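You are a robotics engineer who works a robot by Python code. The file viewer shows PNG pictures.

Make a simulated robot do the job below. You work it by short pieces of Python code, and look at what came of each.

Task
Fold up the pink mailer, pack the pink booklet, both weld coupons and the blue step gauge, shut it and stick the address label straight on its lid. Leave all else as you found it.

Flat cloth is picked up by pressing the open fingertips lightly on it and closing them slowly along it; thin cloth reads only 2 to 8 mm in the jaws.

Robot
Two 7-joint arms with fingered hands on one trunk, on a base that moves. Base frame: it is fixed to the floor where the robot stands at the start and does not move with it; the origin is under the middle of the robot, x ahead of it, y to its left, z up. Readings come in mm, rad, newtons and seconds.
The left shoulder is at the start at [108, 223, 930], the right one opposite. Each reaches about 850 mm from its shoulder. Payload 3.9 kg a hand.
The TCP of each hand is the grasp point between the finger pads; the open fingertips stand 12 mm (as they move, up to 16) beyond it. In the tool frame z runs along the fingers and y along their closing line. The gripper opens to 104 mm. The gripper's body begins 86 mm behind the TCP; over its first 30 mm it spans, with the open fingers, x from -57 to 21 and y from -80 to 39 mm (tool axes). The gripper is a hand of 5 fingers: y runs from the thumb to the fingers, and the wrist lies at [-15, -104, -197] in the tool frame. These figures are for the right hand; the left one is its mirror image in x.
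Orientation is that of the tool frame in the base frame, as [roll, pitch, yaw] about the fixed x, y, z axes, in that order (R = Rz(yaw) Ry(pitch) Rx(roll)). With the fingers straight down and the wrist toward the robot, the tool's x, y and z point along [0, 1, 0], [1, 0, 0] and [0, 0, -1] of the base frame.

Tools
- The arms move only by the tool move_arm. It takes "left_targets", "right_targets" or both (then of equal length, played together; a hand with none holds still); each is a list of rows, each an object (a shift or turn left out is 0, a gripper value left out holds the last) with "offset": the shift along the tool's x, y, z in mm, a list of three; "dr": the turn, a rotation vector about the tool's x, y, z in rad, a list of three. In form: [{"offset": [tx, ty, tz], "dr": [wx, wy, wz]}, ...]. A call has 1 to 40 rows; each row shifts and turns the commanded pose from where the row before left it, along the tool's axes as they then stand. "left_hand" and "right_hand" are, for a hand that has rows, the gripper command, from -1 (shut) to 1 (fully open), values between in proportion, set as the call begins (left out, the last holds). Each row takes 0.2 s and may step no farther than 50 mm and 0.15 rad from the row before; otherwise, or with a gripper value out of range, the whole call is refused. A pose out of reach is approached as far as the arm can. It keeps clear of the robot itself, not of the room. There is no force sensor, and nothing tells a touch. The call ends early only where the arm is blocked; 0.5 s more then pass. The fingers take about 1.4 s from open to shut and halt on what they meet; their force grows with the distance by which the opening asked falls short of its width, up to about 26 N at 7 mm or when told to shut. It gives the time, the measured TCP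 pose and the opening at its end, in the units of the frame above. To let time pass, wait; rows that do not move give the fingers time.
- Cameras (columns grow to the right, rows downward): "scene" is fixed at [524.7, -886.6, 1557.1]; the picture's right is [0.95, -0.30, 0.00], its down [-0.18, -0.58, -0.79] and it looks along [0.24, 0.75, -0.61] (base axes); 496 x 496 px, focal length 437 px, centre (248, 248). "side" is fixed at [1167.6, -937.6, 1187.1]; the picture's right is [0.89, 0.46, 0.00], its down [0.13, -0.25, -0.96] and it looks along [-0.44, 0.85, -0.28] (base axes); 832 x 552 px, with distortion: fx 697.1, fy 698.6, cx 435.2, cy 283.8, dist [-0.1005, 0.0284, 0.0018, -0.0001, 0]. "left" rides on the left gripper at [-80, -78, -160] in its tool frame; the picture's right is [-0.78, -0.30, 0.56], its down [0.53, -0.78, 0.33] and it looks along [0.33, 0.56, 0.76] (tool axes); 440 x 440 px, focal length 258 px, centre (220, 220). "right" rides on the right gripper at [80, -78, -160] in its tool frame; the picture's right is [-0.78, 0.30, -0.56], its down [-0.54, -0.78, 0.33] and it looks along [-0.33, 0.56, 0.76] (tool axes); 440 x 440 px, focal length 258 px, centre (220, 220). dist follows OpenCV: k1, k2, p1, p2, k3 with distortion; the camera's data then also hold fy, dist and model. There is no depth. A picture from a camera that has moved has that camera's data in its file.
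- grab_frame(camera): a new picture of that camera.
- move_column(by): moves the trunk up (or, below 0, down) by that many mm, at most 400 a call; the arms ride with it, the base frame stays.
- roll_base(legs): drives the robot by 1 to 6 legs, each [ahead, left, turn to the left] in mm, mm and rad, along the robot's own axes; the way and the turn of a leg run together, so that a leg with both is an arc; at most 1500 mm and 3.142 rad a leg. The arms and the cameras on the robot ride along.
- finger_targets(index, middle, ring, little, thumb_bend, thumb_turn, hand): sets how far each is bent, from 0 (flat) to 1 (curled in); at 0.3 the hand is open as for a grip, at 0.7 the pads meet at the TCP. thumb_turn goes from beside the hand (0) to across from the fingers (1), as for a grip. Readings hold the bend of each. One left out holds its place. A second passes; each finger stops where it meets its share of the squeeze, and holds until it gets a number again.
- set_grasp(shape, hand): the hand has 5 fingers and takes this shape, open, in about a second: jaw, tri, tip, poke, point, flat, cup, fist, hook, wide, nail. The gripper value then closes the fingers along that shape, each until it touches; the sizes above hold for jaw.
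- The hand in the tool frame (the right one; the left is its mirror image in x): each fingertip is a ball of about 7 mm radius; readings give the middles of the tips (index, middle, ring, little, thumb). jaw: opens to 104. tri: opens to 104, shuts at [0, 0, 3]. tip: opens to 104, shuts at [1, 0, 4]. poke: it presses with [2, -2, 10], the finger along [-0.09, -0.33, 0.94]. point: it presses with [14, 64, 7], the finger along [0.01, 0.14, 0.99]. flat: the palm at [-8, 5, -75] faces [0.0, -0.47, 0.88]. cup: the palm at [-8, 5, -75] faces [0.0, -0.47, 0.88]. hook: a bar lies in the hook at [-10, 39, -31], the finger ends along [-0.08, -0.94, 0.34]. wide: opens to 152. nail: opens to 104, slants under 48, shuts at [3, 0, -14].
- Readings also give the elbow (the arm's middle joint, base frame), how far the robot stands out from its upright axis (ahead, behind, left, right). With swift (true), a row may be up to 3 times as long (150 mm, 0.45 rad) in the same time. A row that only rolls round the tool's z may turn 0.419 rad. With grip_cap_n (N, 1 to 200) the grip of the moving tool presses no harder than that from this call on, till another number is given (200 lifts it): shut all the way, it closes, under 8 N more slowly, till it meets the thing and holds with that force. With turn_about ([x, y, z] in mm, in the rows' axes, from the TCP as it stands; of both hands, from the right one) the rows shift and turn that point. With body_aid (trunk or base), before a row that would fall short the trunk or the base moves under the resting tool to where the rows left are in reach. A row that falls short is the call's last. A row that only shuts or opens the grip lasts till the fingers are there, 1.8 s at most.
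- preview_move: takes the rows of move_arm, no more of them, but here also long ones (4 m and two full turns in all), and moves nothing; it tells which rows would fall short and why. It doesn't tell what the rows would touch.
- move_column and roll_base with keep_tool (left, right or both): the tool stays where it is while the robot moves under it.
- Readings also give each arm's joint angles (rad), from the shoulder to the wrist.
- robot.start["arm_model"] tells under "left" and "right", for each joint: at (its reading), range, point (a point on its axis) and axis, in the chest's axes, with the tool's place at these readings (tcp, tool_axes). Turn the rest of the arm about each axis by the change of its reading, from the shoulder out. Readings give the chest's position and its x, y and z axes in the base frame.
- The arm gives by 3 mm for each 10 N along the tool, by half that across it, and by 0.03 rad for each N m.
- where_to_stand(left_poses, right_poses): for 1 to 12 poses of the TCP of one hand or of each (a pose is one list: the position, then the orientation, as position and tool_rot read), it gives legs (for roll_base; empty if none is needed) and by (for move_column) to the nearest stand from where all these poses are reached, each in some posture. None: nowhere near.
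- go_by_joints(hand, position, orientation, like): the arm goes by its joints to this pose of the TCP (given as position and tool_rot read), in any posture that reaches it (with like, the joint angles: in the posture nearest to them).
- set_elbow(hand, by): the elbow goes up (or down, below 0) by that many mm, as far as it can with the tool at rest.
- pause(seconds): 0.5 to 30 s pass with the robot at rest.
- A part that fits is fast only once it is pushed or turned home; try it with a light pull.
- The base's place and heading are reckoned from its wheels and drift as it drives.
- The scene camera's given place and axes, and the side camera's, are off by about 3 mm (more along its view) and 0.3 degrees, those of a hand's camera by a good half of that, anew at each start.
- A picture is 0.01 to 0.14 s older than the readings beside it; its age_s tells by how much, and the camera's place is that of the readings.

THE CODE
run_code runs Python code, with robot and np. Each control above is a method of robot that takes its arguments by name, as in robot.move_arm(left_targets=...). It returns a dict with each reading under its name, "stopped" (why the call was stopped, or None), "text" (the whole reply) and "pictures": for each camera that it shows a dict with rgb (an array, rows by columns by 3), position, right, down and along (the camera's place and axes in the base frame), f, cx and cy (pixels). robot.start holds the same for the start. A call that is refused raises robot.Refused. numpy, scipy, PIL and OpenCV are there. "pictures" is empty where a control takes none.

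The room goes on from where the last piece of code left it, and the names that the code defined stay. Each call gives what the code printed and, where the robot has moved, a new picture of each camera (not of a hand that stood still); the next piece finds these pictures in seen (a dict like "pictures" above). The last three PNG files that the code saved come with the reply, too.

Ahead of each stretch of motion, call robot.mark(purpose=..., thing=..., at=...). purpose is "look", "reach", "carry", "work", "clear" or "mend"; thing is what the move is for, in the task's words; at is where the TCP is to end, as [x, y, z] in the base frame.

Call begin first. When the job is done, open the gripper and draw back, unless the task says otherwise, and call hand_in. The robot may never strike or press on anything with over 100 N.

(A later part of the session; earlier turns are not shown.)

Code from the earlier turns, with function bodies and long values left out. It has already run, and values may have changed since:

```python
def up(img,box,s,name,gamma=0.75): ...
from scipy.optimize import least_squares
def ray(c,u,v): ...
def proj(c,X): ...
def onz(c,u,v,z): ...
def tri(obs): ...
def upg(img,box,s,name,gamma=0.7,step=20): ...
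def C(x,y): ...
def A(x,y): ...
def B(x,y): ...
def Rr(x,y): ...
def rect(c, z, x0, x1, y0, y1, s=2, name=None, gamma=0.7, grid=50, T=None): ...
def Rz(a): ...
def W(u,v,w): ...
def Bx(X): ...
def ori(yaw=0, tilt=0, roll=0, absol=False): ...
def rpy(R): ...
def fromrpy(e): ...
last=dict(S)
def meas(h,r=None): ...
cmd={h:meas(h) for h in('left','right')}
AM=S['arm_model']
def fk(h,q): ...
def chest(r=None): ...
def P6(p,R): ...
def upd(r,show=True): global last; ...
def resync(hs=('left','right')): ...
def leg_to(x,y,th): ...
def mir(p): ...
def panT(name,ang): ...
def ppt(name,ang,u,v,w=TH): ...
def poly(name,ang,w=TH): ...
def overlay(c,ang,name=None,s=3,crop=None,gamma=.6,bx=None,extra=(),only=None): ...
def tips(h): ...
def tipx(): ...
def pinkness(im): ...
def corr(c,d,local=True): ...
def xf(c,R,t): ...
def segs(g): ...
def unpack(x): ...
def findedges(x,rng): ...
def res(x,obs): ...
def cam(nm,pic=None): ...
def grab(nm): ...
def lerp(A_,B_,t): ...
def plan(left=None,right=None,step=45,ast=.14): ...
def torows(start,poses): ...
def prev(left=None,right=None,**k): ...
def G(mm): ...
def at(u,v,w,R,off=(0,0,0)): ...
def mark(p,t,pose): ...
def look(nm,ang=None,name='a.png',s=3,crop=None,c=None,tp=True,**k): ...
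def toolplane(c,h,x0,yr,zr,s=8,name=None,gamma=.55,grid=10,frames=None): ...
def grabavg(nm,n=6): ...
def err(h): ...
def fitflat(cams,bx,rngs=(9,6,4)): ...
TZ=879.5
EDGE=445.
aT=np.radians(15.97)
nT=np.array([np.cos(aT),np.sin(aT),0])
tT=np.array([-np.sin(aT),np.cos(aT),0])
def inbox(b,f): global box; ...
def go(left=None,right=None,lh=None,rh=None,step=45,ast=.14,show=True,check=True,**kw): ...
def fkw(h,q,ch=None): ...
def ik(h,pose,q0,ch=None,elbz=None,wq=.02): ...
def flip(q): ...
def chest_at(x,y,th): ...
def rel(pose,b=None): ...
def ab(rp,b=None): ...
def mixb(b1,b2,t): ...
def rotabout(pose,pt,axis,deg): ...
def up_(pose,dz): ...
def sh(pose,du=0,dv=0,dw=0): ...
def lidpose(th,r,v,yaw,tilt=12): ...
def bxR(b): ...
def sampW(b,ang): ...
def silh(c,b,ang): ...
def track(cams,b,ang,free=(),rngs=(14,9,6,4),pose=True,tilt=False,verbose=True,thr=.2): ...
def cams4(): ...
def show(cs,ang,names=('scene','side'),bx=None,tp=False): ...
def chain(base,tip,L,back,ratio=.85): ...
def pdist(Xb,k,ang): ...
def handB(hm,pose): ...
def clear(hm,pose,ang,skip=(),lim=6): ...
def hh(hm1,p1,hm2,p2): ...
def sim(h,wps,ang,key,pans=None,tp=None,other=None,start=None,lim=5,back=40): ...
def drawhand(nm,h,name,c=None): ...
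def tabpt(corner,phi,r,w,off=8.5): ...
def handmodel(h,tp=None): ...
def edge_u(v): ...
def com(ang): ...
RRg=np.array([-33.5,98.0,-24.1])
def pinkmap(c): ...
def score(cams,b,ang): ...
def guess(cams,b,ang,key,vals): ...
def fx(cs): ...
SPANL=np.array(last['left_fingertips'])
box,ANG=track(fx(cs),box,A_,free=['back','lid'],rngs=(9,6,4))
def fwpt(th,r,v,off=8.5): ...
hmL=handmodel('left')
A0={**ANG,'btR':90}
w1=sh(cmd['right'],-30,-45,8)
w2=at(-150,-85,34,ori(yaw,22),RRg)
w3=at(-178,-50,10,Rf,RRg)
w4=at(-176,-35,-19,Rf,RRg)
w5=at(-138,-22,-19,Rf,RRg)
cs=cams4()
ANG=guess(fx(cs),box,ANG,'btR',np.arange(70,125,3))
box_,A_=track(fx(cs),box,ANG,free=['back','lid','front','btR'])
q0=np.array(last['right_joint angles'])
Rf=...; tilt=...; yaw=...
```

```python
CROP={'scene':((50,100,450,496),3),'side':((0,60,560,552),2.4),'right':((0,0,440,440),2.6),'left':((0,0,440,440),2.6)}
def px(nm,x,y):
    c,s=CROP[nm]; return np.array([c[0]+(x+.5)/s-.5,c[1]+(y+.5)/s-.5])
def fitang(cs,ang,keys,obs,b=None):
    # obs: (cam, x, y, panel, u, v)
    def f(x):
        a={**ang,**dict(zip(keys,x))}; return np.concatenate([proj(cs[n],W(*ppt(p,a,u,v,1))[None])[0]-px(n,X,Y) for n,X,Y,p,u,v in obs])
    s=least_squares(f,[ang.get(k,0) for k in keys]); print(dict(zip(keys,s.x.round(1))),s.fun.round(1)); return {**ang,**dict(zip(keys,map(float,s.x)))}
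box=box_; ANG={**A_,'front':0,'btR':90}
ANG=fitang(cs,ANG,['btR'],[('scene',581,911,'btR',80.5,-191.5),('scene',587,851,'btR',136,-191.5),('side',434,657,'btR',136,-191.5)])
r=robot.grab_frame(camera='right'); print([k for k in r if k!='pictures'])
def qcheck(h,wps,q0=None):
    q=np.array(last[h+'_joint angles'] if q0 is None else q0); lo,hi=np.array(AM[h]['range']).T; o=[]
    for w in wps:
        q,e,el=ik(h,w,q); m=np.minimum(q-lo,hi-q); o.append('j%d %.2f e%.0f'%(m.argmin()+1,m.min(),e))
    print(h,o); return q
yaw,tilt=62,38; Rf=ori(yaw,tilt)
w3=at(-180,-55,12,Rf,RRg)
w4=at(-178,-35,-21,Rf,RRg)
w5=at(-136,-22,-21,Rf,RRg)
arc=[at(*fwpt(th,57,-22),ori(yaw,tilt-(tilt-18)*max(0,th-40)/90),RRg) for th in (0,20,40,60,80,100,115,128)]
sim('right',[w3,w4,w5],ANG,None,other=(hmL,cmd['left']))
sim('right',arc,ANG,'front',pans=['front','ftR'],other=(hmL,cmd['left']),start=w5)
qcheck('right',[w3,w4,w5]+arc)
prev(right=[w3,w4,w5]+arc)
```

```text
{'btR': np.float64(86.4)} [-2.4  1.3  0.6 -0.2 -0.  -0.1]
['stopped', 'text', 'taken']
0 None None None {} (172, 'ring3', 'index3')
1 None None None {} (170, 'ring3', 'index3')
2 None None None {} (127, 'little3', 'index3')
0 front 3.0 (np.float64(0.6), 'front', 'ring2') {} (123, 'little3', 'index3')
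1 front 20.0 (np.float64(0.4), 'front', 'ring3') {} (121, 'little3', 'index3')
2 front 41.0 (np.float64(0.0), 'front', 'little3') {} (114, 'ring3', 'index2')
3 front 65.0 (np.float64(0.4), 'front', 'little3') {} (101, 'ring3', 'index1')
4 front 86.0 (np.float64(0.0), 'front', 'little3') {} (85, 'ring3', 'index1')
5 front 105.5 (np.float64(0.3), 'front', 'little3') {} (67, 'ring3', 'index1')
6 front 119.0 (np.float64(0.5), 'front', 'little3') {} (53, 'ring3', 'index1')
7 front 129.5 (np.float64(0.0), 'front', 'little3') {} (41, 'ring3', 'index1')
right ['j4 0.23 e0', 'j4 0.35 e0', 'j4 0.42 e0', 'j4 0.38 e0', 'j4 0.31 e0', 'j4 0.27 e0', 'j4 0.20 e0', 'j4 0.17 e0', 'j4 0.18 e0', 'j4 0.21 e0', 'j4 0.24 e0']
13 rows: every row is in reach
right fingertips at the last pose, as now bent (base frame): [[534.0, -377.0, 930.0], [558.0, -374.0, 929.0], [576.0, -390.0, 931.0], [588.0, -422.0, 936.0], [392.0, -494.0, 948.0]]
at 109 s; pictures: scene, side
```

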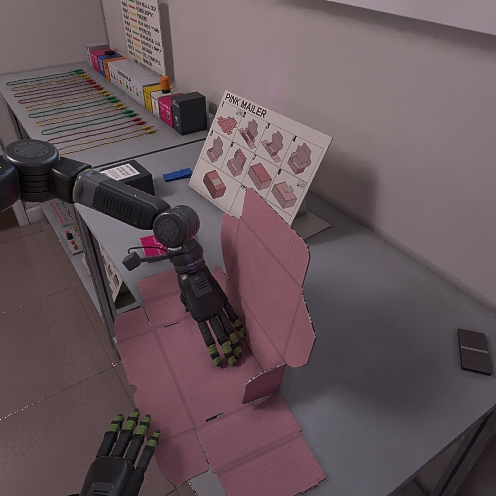

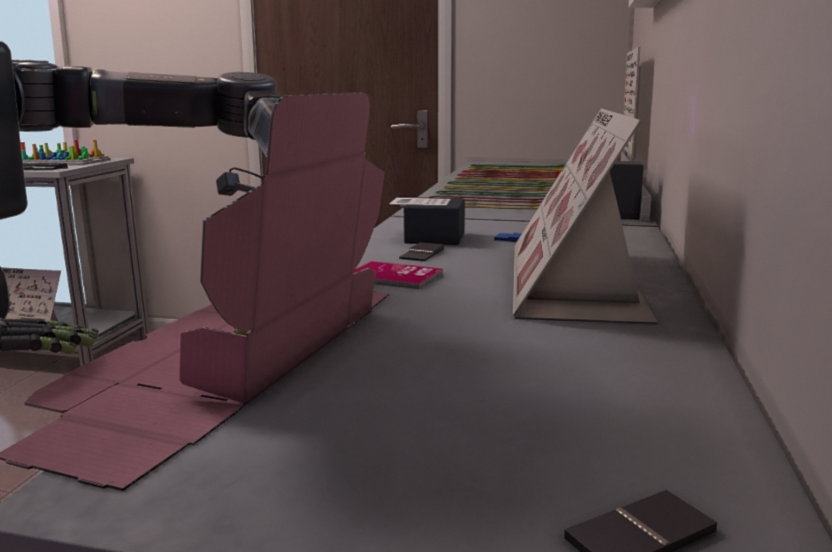

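```python
mark('reach','front wall of the pink mailer',w5)
go(right=[w3,w4,w5],step=[35,30,30])
cs=cams4()
box_,A_=track(fx(cs),box,ANG,free=['back','lid','front'])
show(cs,A_,('scene','side'),bx=box_,tp=True)
print(Bx(tips('right')).round(1))
```

```text
t 110.5 stopped: None
left box [ 0.8 73.7  1.3] err(box) [-1.3 -1.1  2.5] rot 1.0 w 141.5 q [ 1.54  0.59 -1.75  1.5   1.88 -0.94 -0.75] elb [ 358.  -42. 1157.]
right box [-195.3  -59.8 -100.4] err(box) [-0.4  1.6 -0.1] rot 0.6 w 168.9 q [ 0.26  0.92 -1.25  2.1  -1.1  -0.2   1.64] elb [ 342. -930.  972.]
track n 239 med 0.49 pose [ 621.1 -363.7    8.7] tilt  {'back': (80.4, 0.5), 'lid': (0.8, 0.7), 'front': (1.6, 0.4)}
[[-1.769e+02  3.000e-01 -2.270e+01]
 [-1.521e+02 -1.300e+00 -2.050e+01]
 [-1.367e+02 -1.940e+01 -2.140e+01]
 [-1.302e+02 -5.210e+01 -2.480e+01]
 [-3.331e+02 -9.110e+01 -5.890e+01]]
at 110 s; pictures: scene, right, side, a.png, b.png
```

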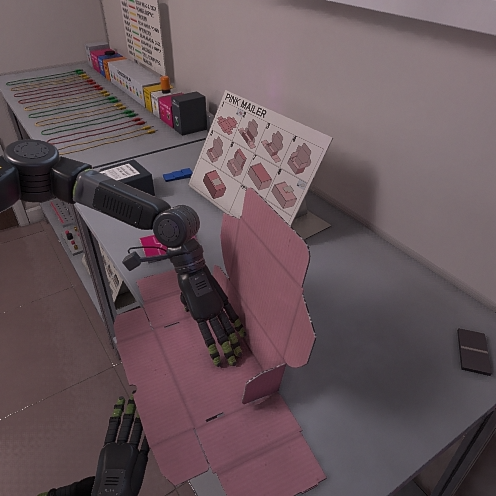

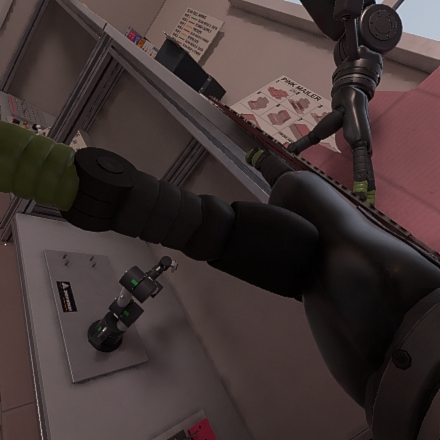

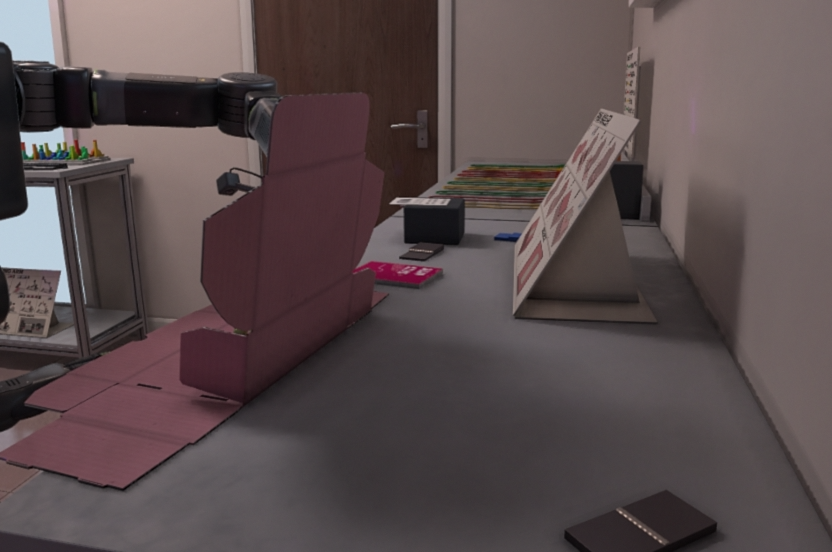

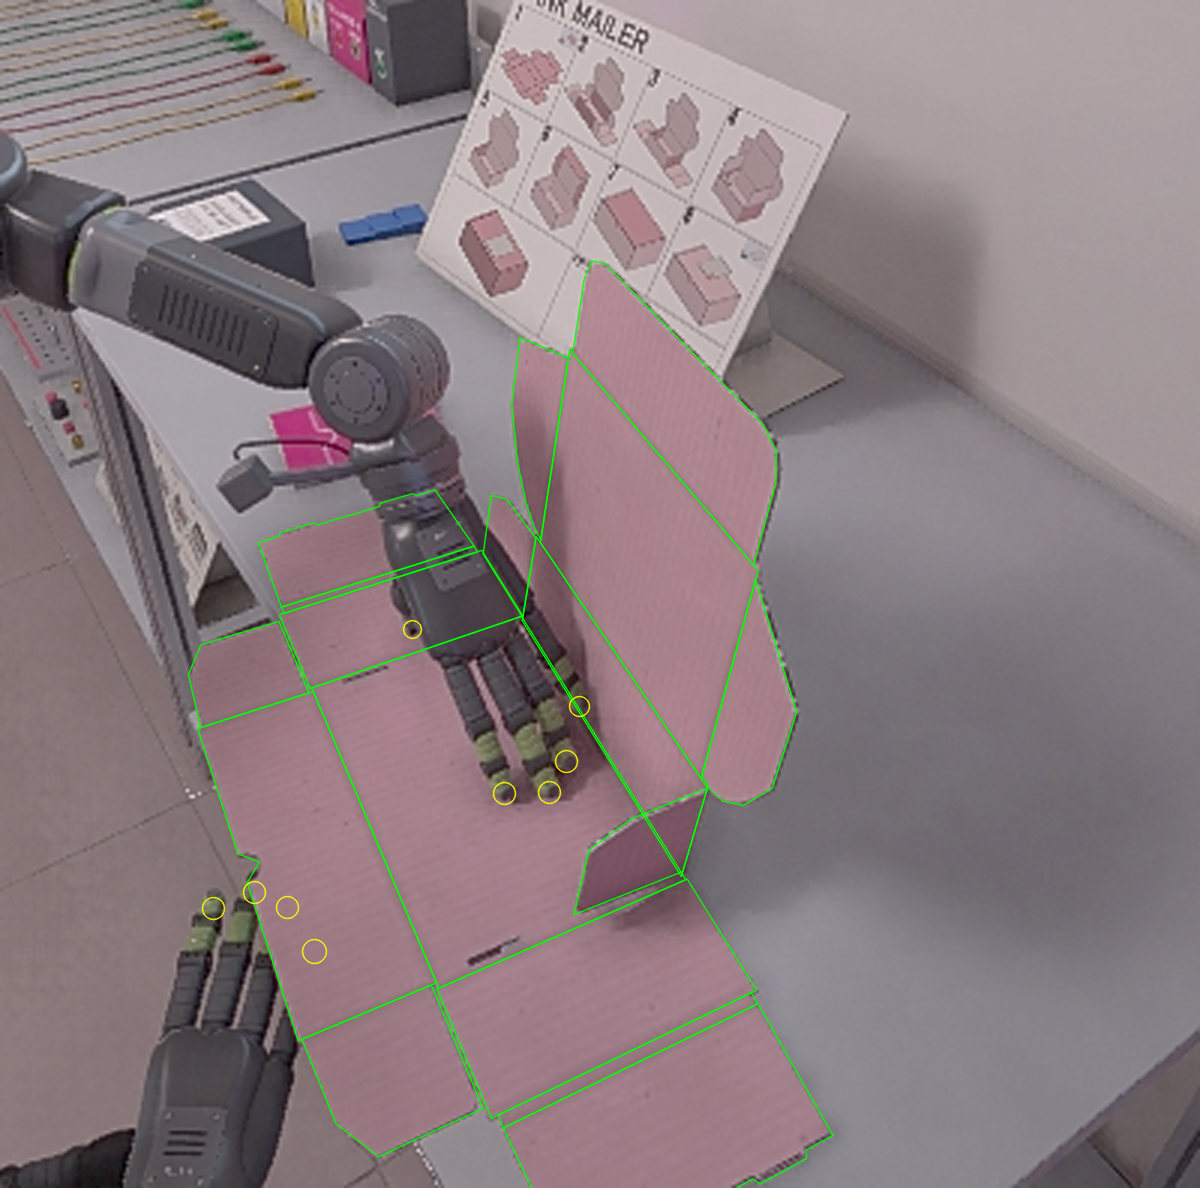

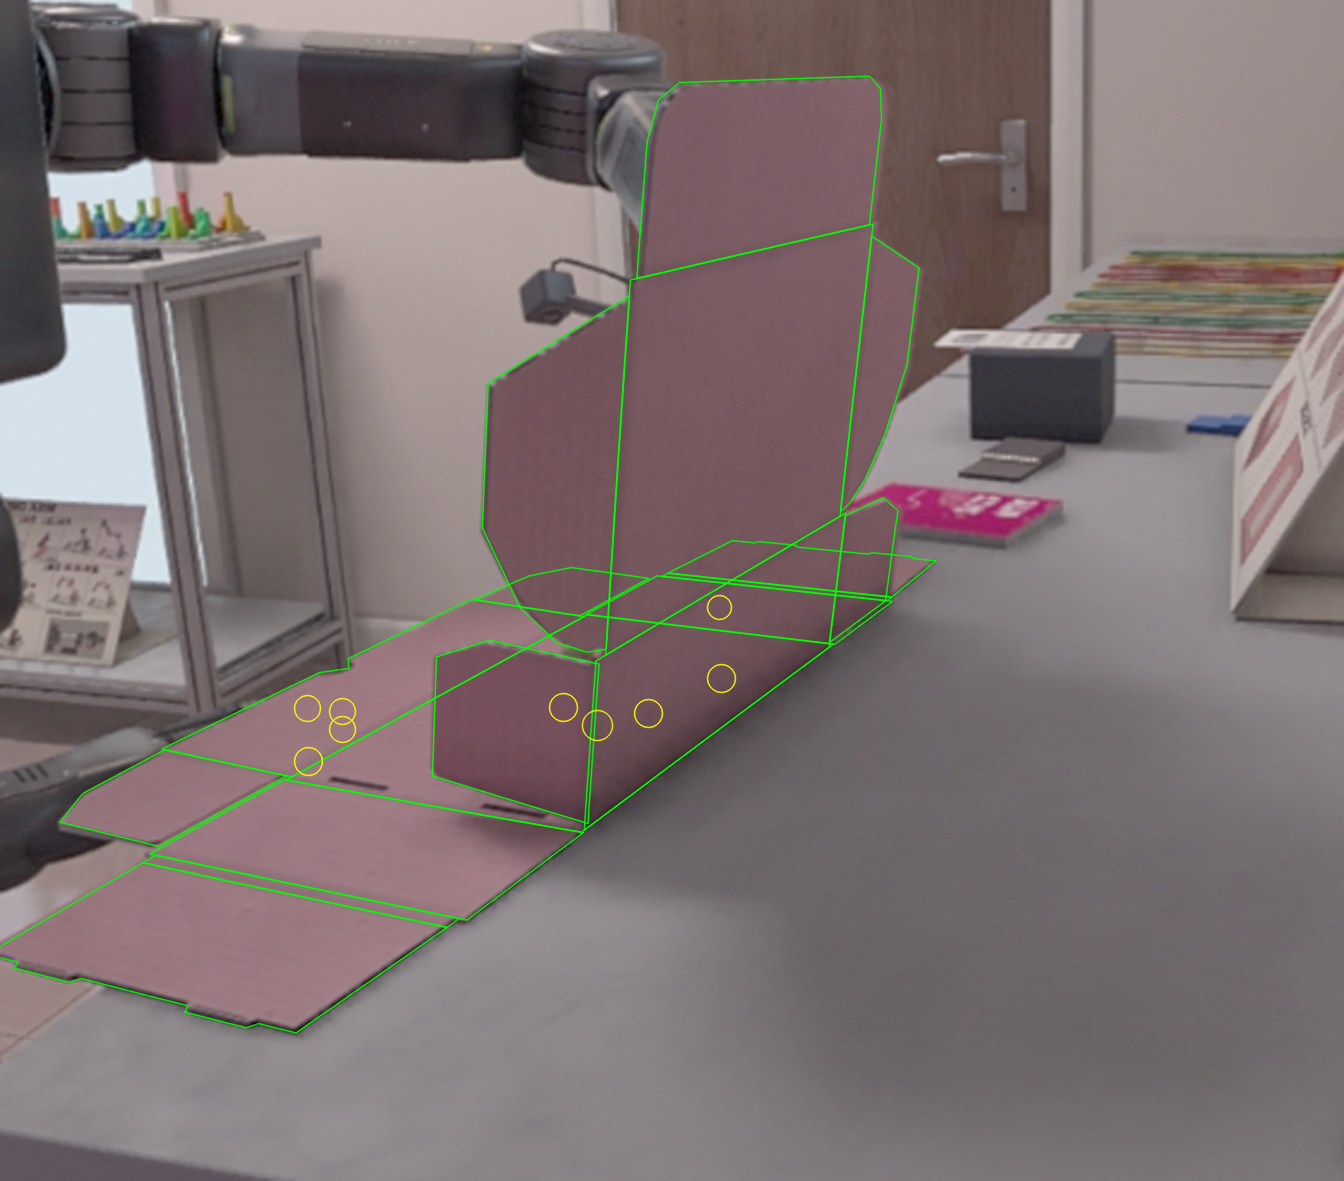

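```python
mark('work','front wall of the pink mailer',arc[-1])
go(right=arc,step=22)
cs=cams4()
A_=guess(fx(cs),box,ANG,'front',np.arange(90,145,3))
box_,A_=track(fx(cs),box,A_,free=['back','lid','front'])
show(cs,A_,('scene','side','left'),bx=box_,tp=True)
print(Bx(tips('right')).round(1))
```

```text
t 112.8 stopped: None
left box [ 3.3 75.   1.3] err(box) [1.3 0.1 2.5] rot 1.1 w 141.5 q [ 1.54  0.6  -1.75  1.5   1.88 -0.93 -0.74] elb [ 356.  -41. 1154.]
right box [-117.4  -79.1   -1.9] err(box) [1.4 2.5 0.8] rot 0.7 w 168.9 q [ 1.44  0.94 -1.97  2.28  0.27 -0.48  1.05] elb [ 489. -901. 1139.]
track n 65 med 1.22 pose [ 625.8 -357.9    7.3] tilt  {'back': (74.1, 1.5), 'lid': (12.9, 1.8), 'front': (112.1, 1.4)}
[[ -88.9    0.7   51. ]
 [ -64.1   -0.7   49.8]
 [ -49.8  -19.1   50.6]
 [ -43.5  -51.    55.1]
 [-246.7  -93.7   67.3]]
at 113 s; pictures: scene, right, side, a.png, b.png, c.png
```

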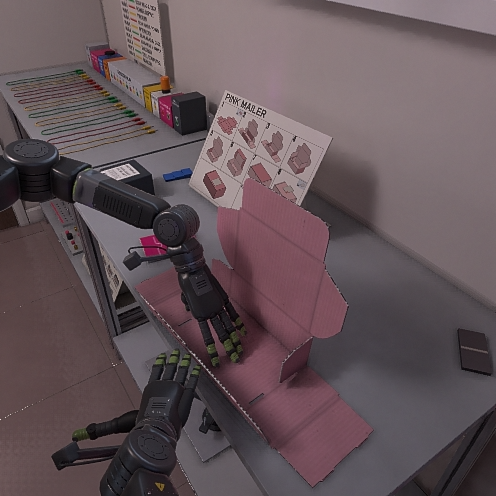

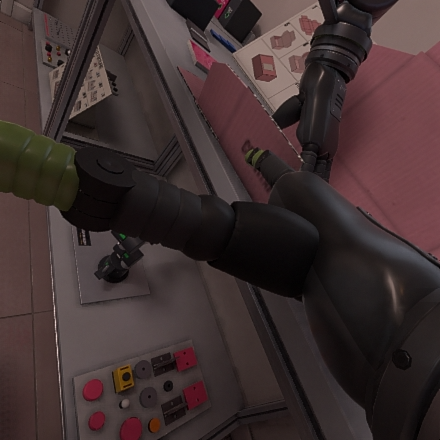

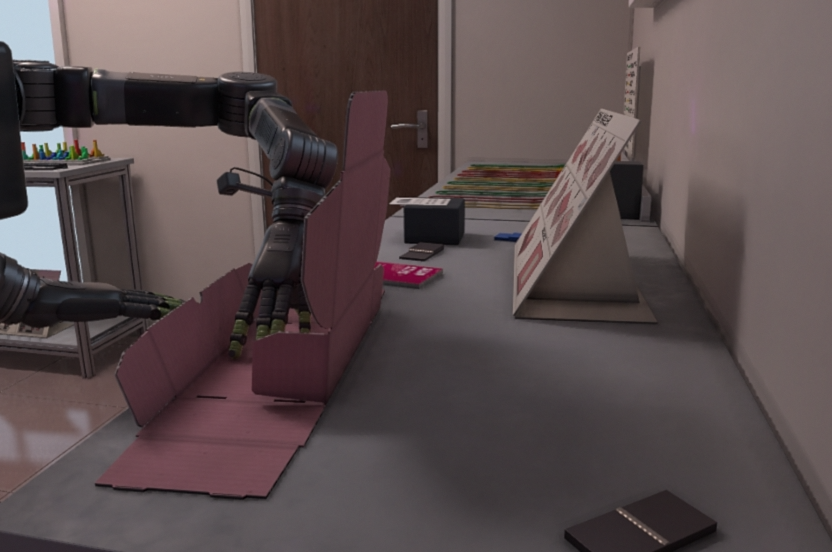

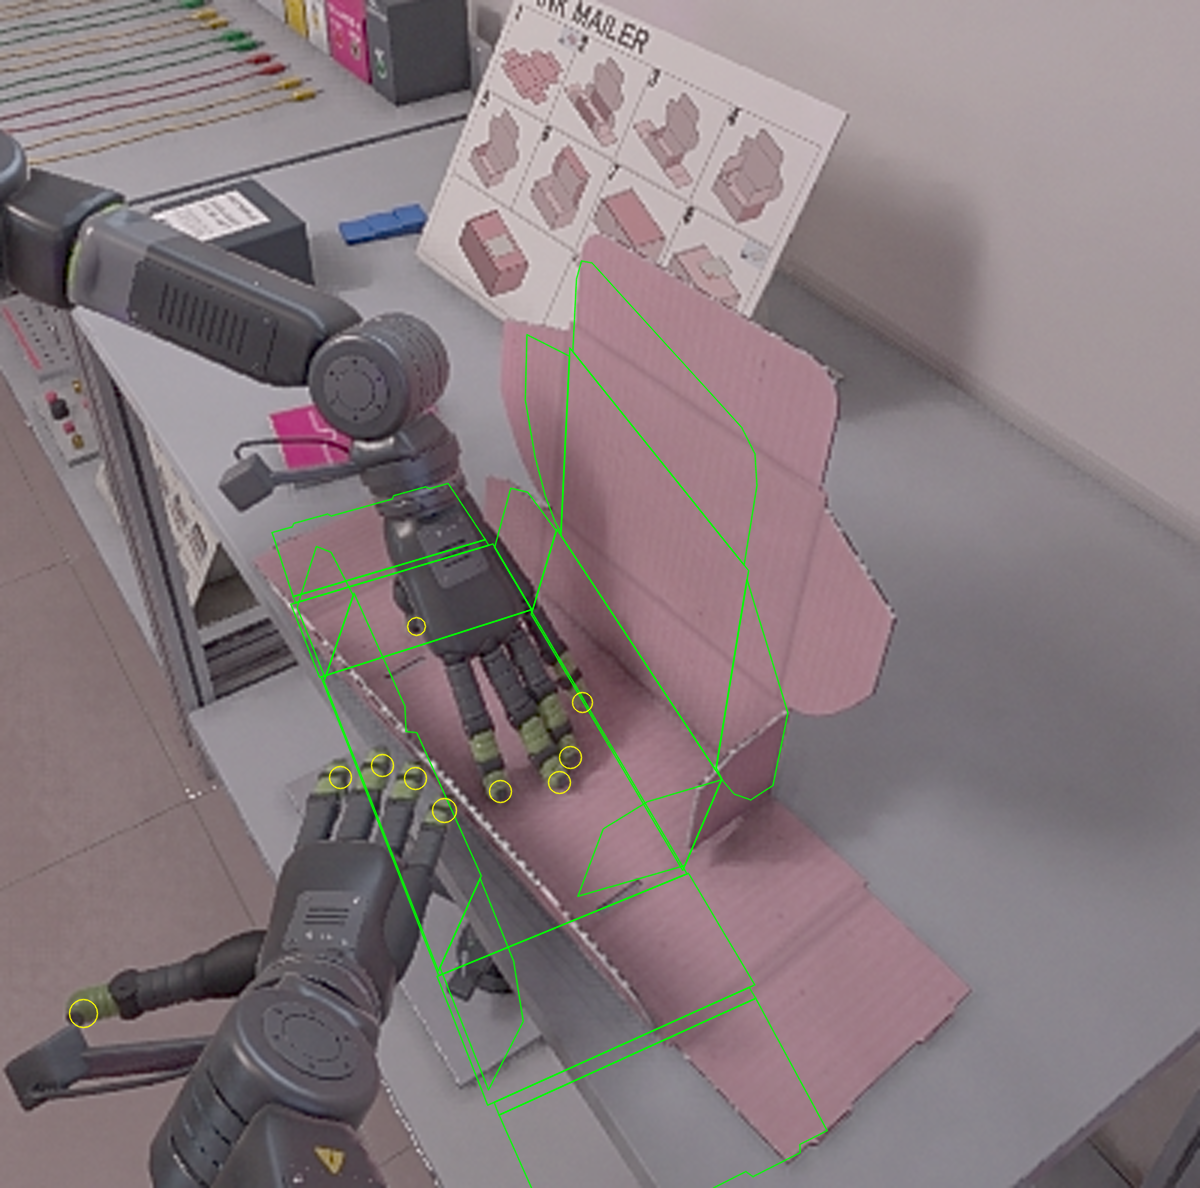

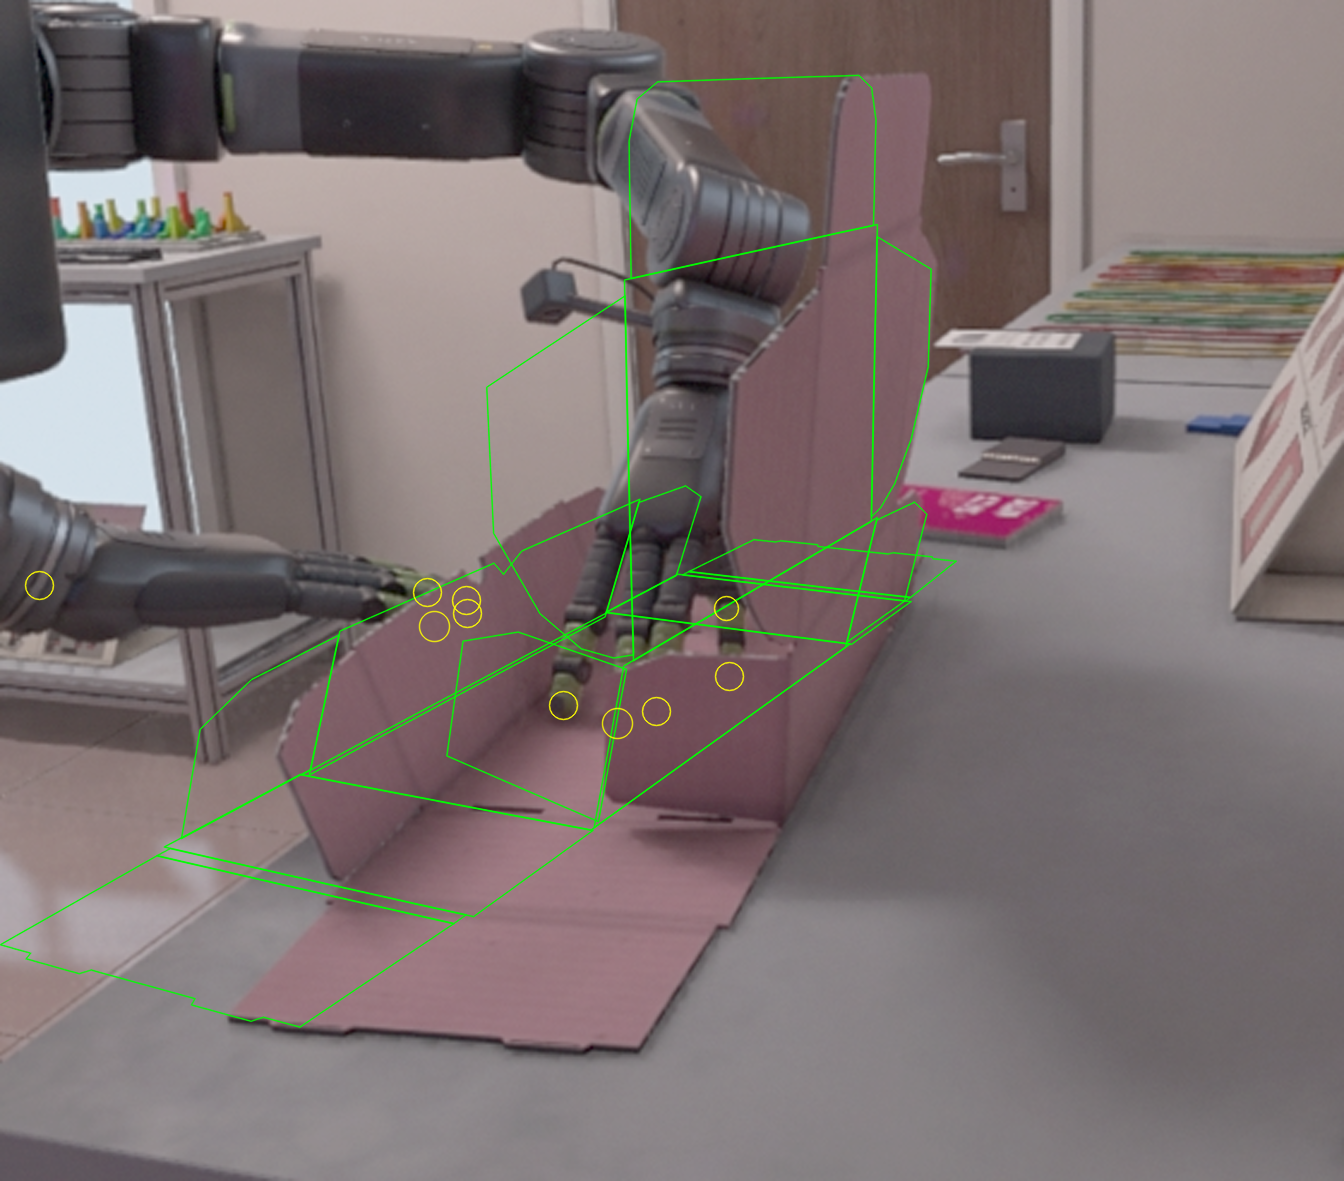

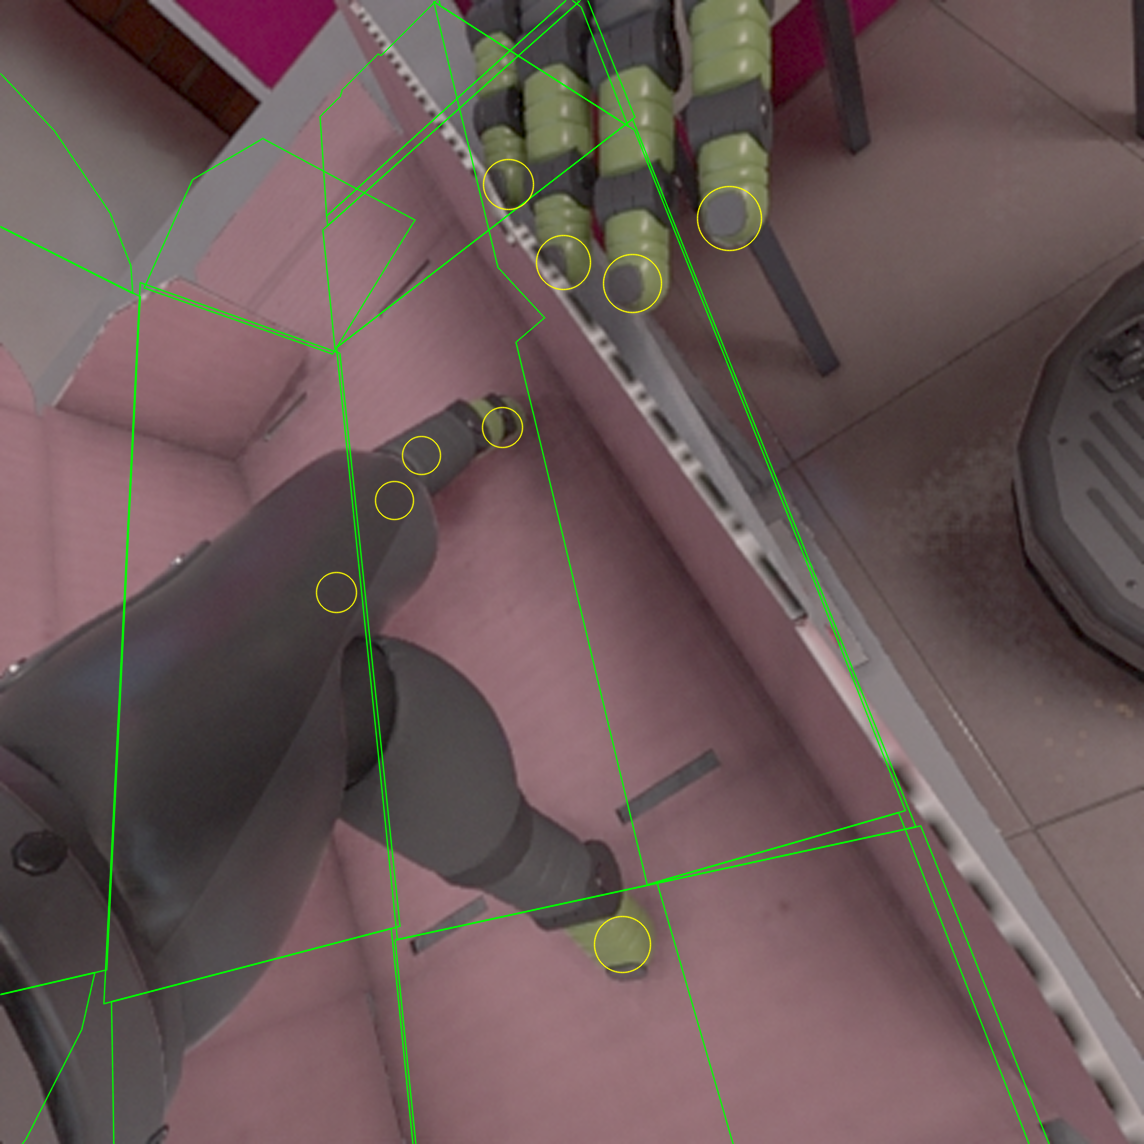

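```python
def fitall(cs,b,ang,keys,obs):
    def un(x): return {'o':np.array([x[0],x[1],TZ]),'a':np.radians(x[2])},{**ang,**dict(zip(keys,map(float,x[3:])))}
    def f(x):
        bb,a=un(x); return np.concatenate([proj(cs[n],(bb['o']+Rz(bb['a'])@ppt(p,a,u,v,1))[None])[0]-px(n,X,Y) for n,X,Y,p,u,v in obs])
    s=least_squares(f,[b['o'][0],b['o'][1],np.degrees(b['a'])]+[ang.get(k,0) for k in keys]); print(s.x.round(1),s.fun.round(1)); return un(s.x)
b_,A_=fitall(cs,box,{**ANG,'front':85},['front','back'],[('scene',787,1160,'inR',-72,-281),('scene',968,993,'inR',72,-281),('side',231,1018,'inR',-72,-281),('side',640,1048,'inR',72,-281),('scene',255,562,'inL',-72,281),('side',333,876,'ftR',-80.5,-191.5),('side',280,755,'ftR',-136,-191.5),('scene',893,617,'wingR',277,-178),('side',732,381,'wingR',277,-178)])
b_,A_=track(fx(cs),b_,A_,free=['back','lid','front','wingR'],rngs=(9,6,4))
show(cs,A_,('scene','side','left'),bx=b_,tp=True)
box=b_; ANG=A_
print([ (v,round(edge_u(v))) for v in(-280,-200,-120,0,120,200,280)])
print(Bx(tips('left')).round(1)); print(Bx(tips('right')).round(1)); print(com(ANG))
```

```text
[ 670.5 -347.2   21.5   72.3   83.6] [-1.2  0.7  0.2 -1.  -1.1  0.  -0.8  0.8 -1.5 -1.6  2.5  3.6  0.   0.3
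 -0.6 -0.7  0.2 -2. ]
track n 271 med 0.56 pose [ 670.7 -349.3   21.8] tilt  {'back': (83.4, 0.5), 'lid': (0.7, 0.8), 'front': (74.6, 0.7), 'wingR': (9.9, 1.0)}
[(-280, -133), (-200, -125), (-120, -116), (0, -104), (120, -92), (200, -84), (280, -76)]
[[-54.  -14.8   9.9]
 [-21.2 -32.2   9.1]
 [ -5.  -22.5  11.9]
 [ 24.1   0.7  21.7]
 [-16.7 137.4   9.2]]
[[-138.    25.8   51. ]
 [-114.    18.9   49.8]
 [-104.4   -2.3   50.6]
 [-105.4  -34.8   55.1]
 [-313.   -30.5   67.3]]
(array([27.65787626,  0.87728439, 66.83064903]), 206338.19982147217)
at 113 s; pictures: a.png, b.png, c.png
```

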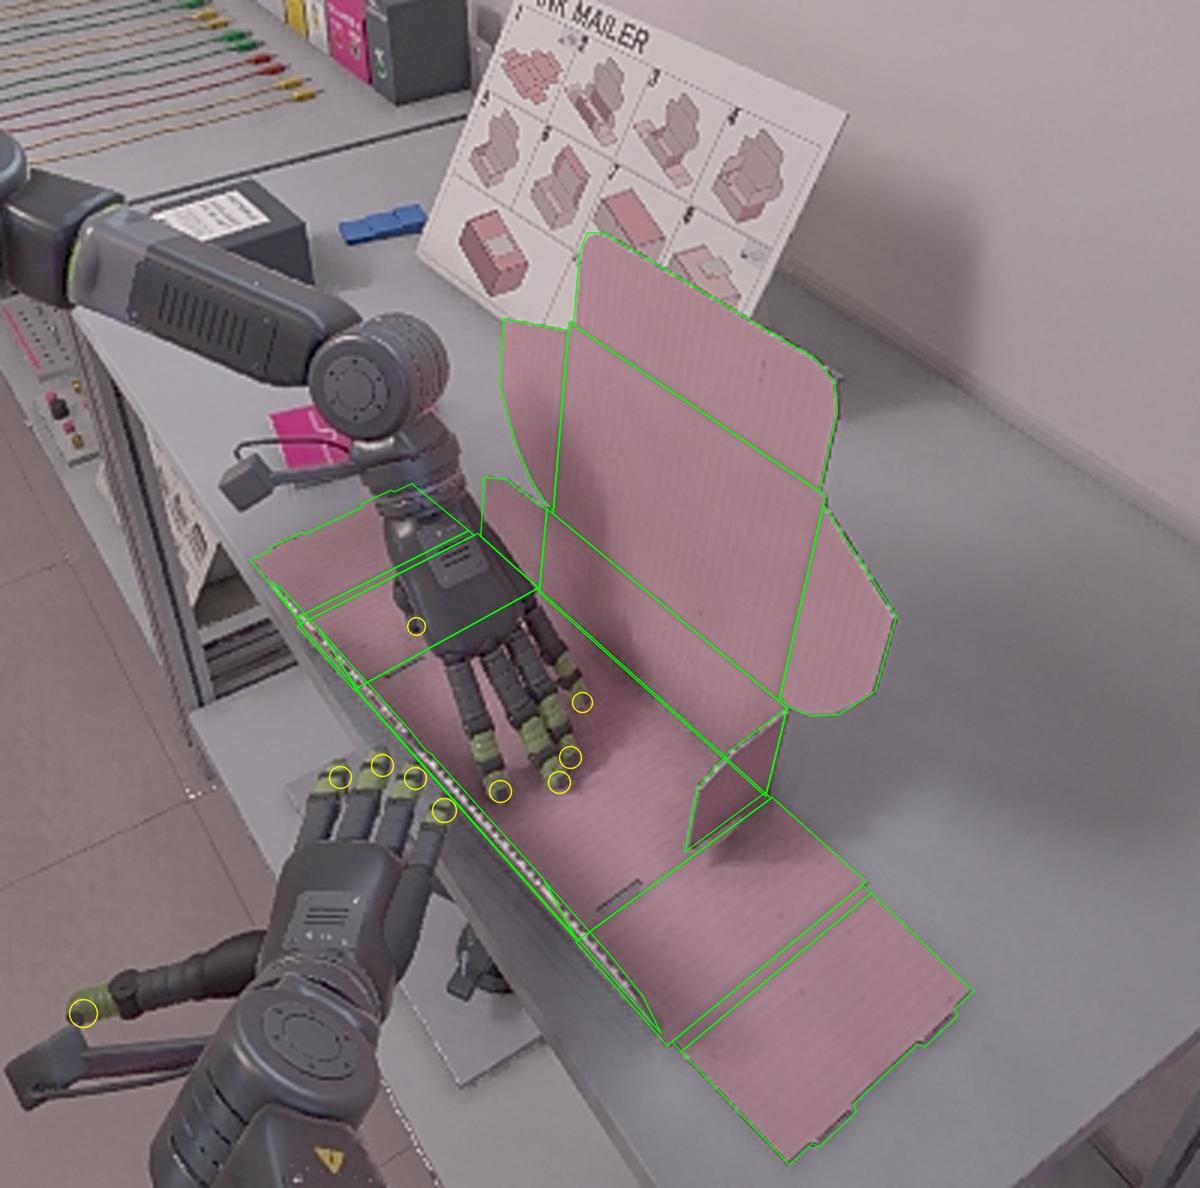

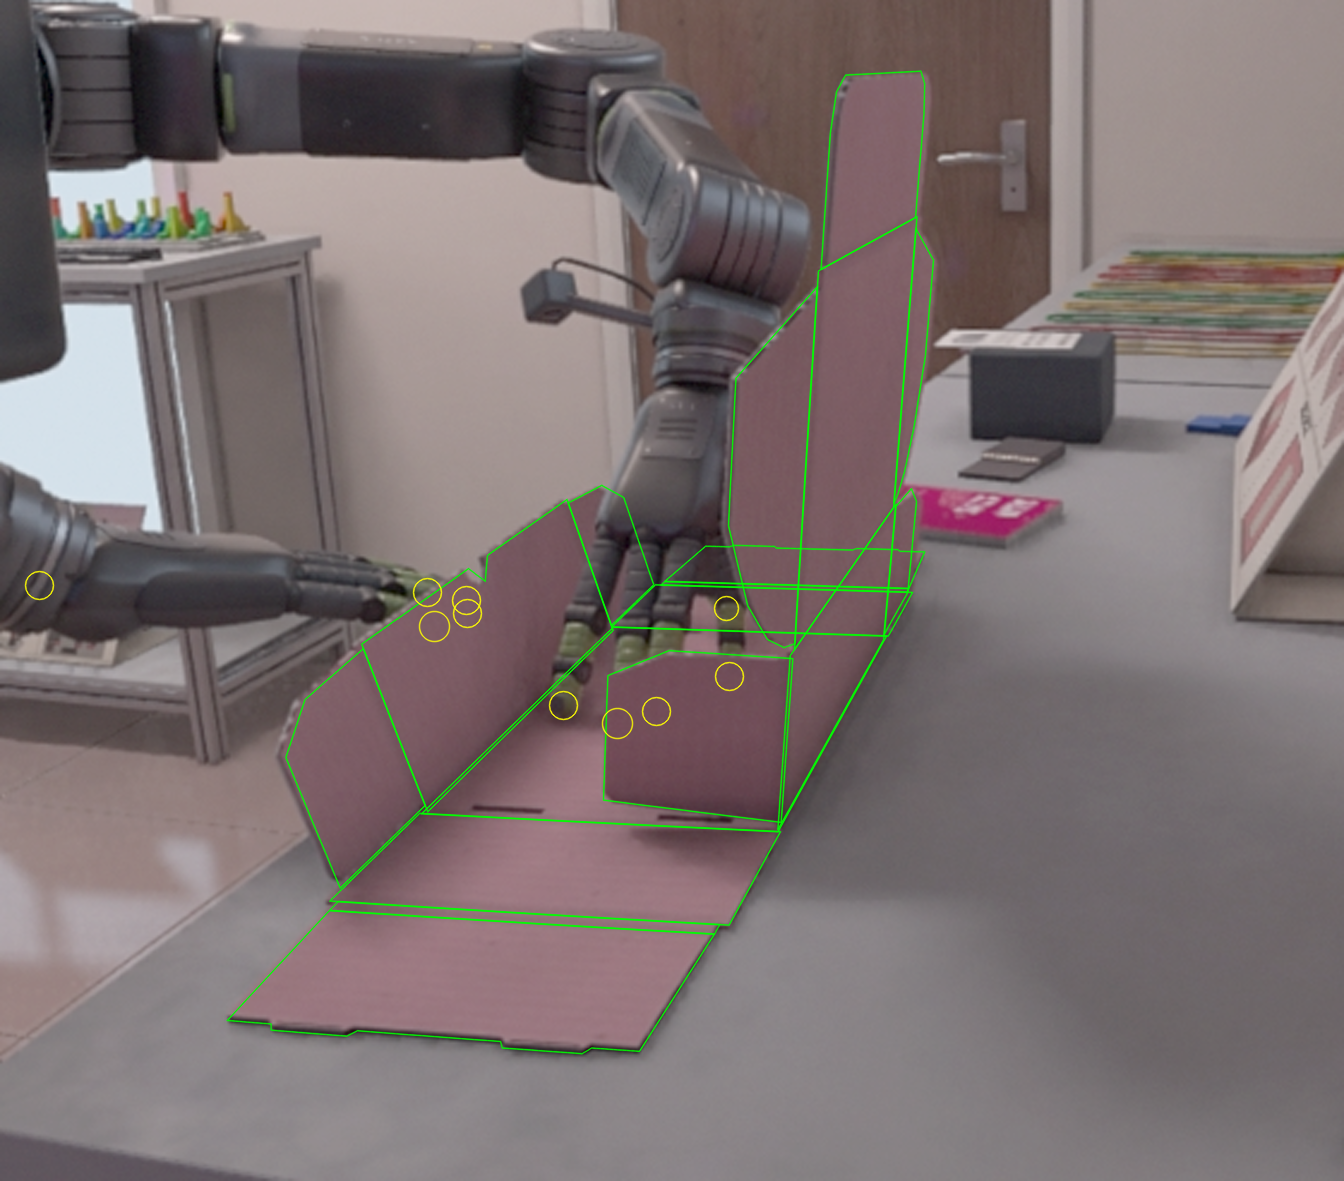

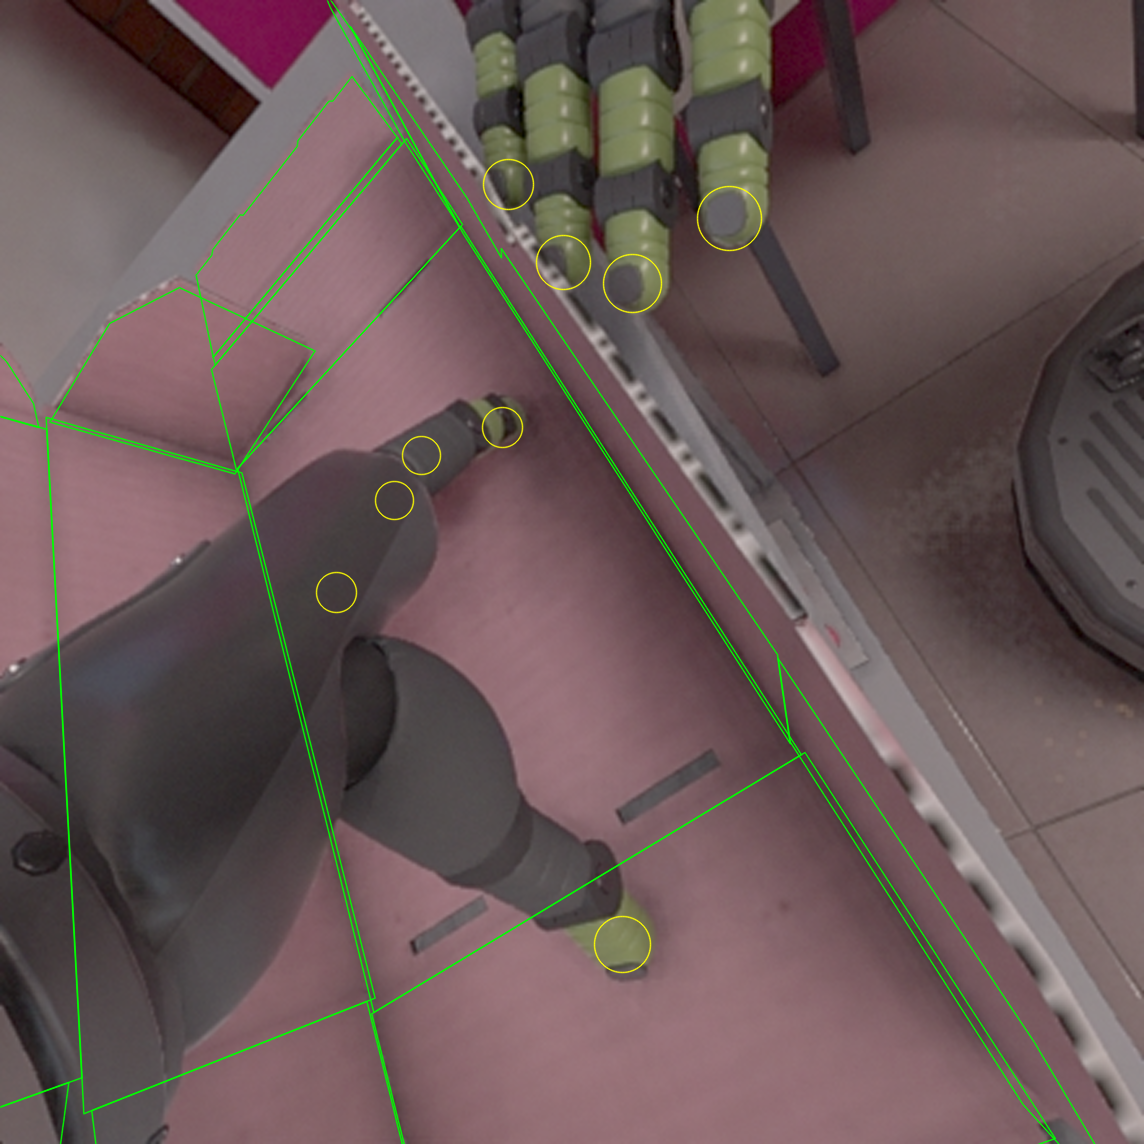

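```python
print(SPANL)
LI=np.array(SPANL[0],float); LMi=np.array(SPANL[1],float); LTh=np.array(SPANL[4],float)
tnow=box['o']@tT; boxT={'o':np.array([*(nT*(EDGE+38)+tT*(tnow-8))[:2],TZ]),'a':aT if abs(aT)<2 else np.radians(aT)}
print(boxT,nT,tT,aT)
b0=dict(box)
Rl=ori(-82.7,-8)
pl0=up_(cmd['left'],6)
pl1=at(-71.5,-55,12.5,Rl,LI)
print(Bx(np.array(SPANL)@pl1[1].T+pl1[0]).round(1))
pr0=sh(cmd['right'],-6,0,-2)
pr1=at(*fwpt(62,60,-5),ori(55,28),RRg)
Lw=[pl0,pl1]+[ab(rel(pl1),mixb(b0,boxT,t)) for t in(.5,1)]
Rw_=[pr0,pr1,ab(rel(pr1),mixb(b0,boxT,.5)),ab(rel(at(*fwpt(58,62,0),ori(58,36),RRg)),boxT)]
hmS=handmodel('left',SPANL); hmR=handmodel('right')
print(clear(hmS,pl1,{**ANG,'front':62},lim=12), clear(hmR,pr1,{**ANG,'front':62},lim=12), hh(hmS,pl1,hmR,pr1))
qcheck('left',Lw); qcheck('right',Rw_)
prev(left=Lw,right=Rw_,step=20)
```

```text
[[-10.9  94.3 -21.2]
 [ 10.6 106.2 -18.7]
 [ 31.2  94.5 -21.7]
 [ 56.3  67.5 -28.3]
 [ -0.2 -58.4   2.5]]
{'o': array([ 609.71654859, -375.03572286,  879.5       ]), 'a': np.float64(0.27872908154349446)} [0.96140589 0.275134   0.        ] [-0.275134    0.96140589  0.        ] 0.27872908154349446
[[-71.5 -55.   12.5]
 [-48.7 -63.6   8.4]
 [-29.7 -49.9  13. ]
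 [ -8.1 -21.1  23.3]
 [-80.5  99.6  10.3]]
{'base': (-0.8, 'middle3'), 'front': (-8.3, 'thumb3'), 'ftL': (7.5, 'thumb3'), 'table': (1.2, 'middle3')} {'front': (0.3, 'little3')} (23, 'index1', 'little3')
left ['j3 0.82 e0', 'j3 0.82 e0', 'j4 0.72 e0', 'j4 0.61 e0']
right ['j4 0.23 e0', 'j4 0.35 e0', 'j4 0.22 e0', 'j4 0.21 e0']
8 rows: every row is in reach
left fingertips at the last pose, as now bent (base frame): [[551.0, -448.0, 892.0], [587.0, -448.0, 890.0], [597.0, -433.0, 893.0], [613.0, -398.0, 904.0], [514.0, -296.0, 894.0]]
right fingertips at the last pose, as now bent (base frame): [[454.0, -395.0, 928.0], [478.0, -390.0, 930.0], [496.0, -405.0, 928.0], [509.0, -435.0, 924.0], [320.0, -517.0, 898.0]]
at 113 s; pictures: scene, side
```

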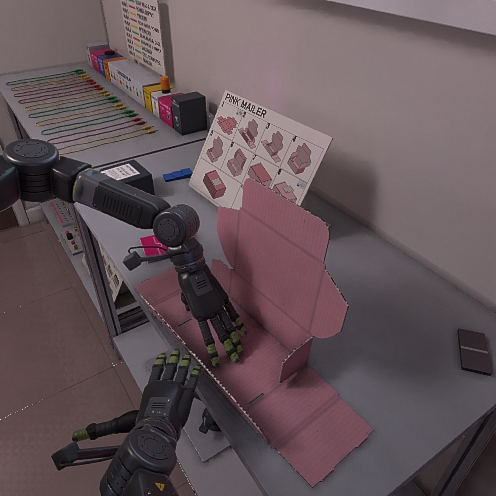

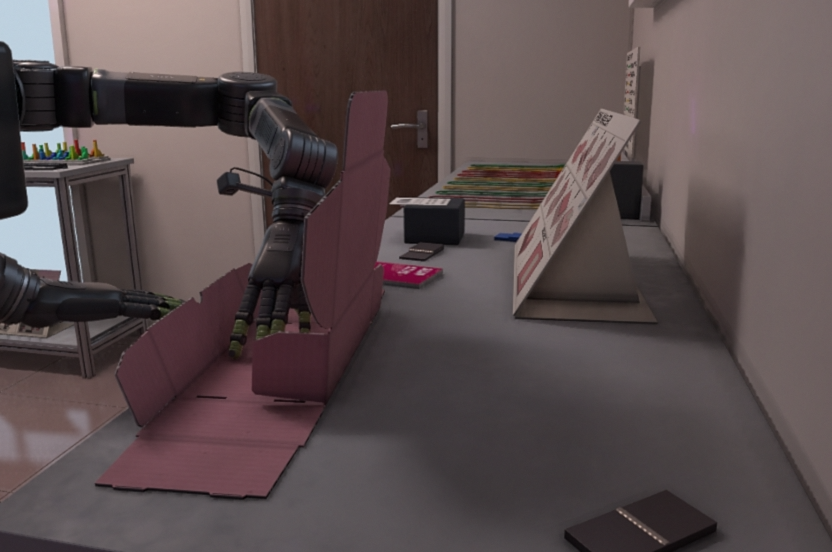

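```python
Rl=ori(-85.7,-8)
pl1=at(-75,-55,15.5,Rl,LI)
Lw=[pl0,pl1]+[ab(rel(pl1),mixb(b0,boxT,t)) for t in(.5,1)]
mark('carry','pink mailer, drawn to the table edge',Lw[-1])
go(left=Lw,right=Rw_,step=20)
cs=cams4()
A_=guess(fx(cs),boxT,ANG,'front',np.arange(35,85,3))
b_,A_=track(fx(cs),boxT,A_,free=['back','lid','front'])
show(cs,A_,('scene','side'),bx=b_,tp=True)
box=b_; ANG=A_
print([ (v,round(edge_u(v))) for v in(-280,-200,-120,0,120,200,280)])
print(Bx(tips('left')).round(1)); print(Bx(tips('right')).round(1)); print(last['left_fingertips'],last['left_bend'])
```

```text
t 115.0 stopped: None
left box [-132.6   47.4    8.2] err(box) [ 0.4 -0.1  0.6] rot 0.5 w 138.4 q [ 1.63  0.62 -1.86  1.9   1.62 -0.8  -0.23] elb [ 355.  -35. 1179.]
right box [-247.9  -19.6  -28.3] err(box) [ 1.6  0.7 -0.3] rot 0.6 w 168.9 q [ 0.58  1.05 -1.42  2.31 -0.48 -0.27  1.23] elb [ 388. -951. 1025.]
track n 245 med 0.49 pose [ 622.  -387.5   14.2] tilt  {'back': (84.9, 0.6), 'lid': (0.1, 0.8), 'front': (55.2, 0.4)}
[(-280, -38), (-200, -40), (-120, -43), (0, -46), (120, -50), (200, -53), (280, -55)]
[[-80.9 -38.3  14. ]
 [-59.7 -49.9  13.8]
 [-38.5 -38.3  16.4]
 [-12.6 -10.9  27.8]
 [-78.6 115.1  17.3]]
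[[-164.7   34.4   47.3]
 [-139.9   32.    49.2]
 [-125.9   12.    48.1]
 [-120.3  -18.9   44.5]
 [-324.9  -51.5   15.9]]
[[-10.0, 90.8, -17.9], [9.8, 104.6, -19.5], [32.2, 95.1, -20.8], [60.9, 69.4, -28.8], [9.1, -60.5, -1.2]] [0.05, 0.01, 0.02, 0.08, 0.32, 1.0]
at 115 s; pictures: scene, right, left, side, a.png, b.png
```

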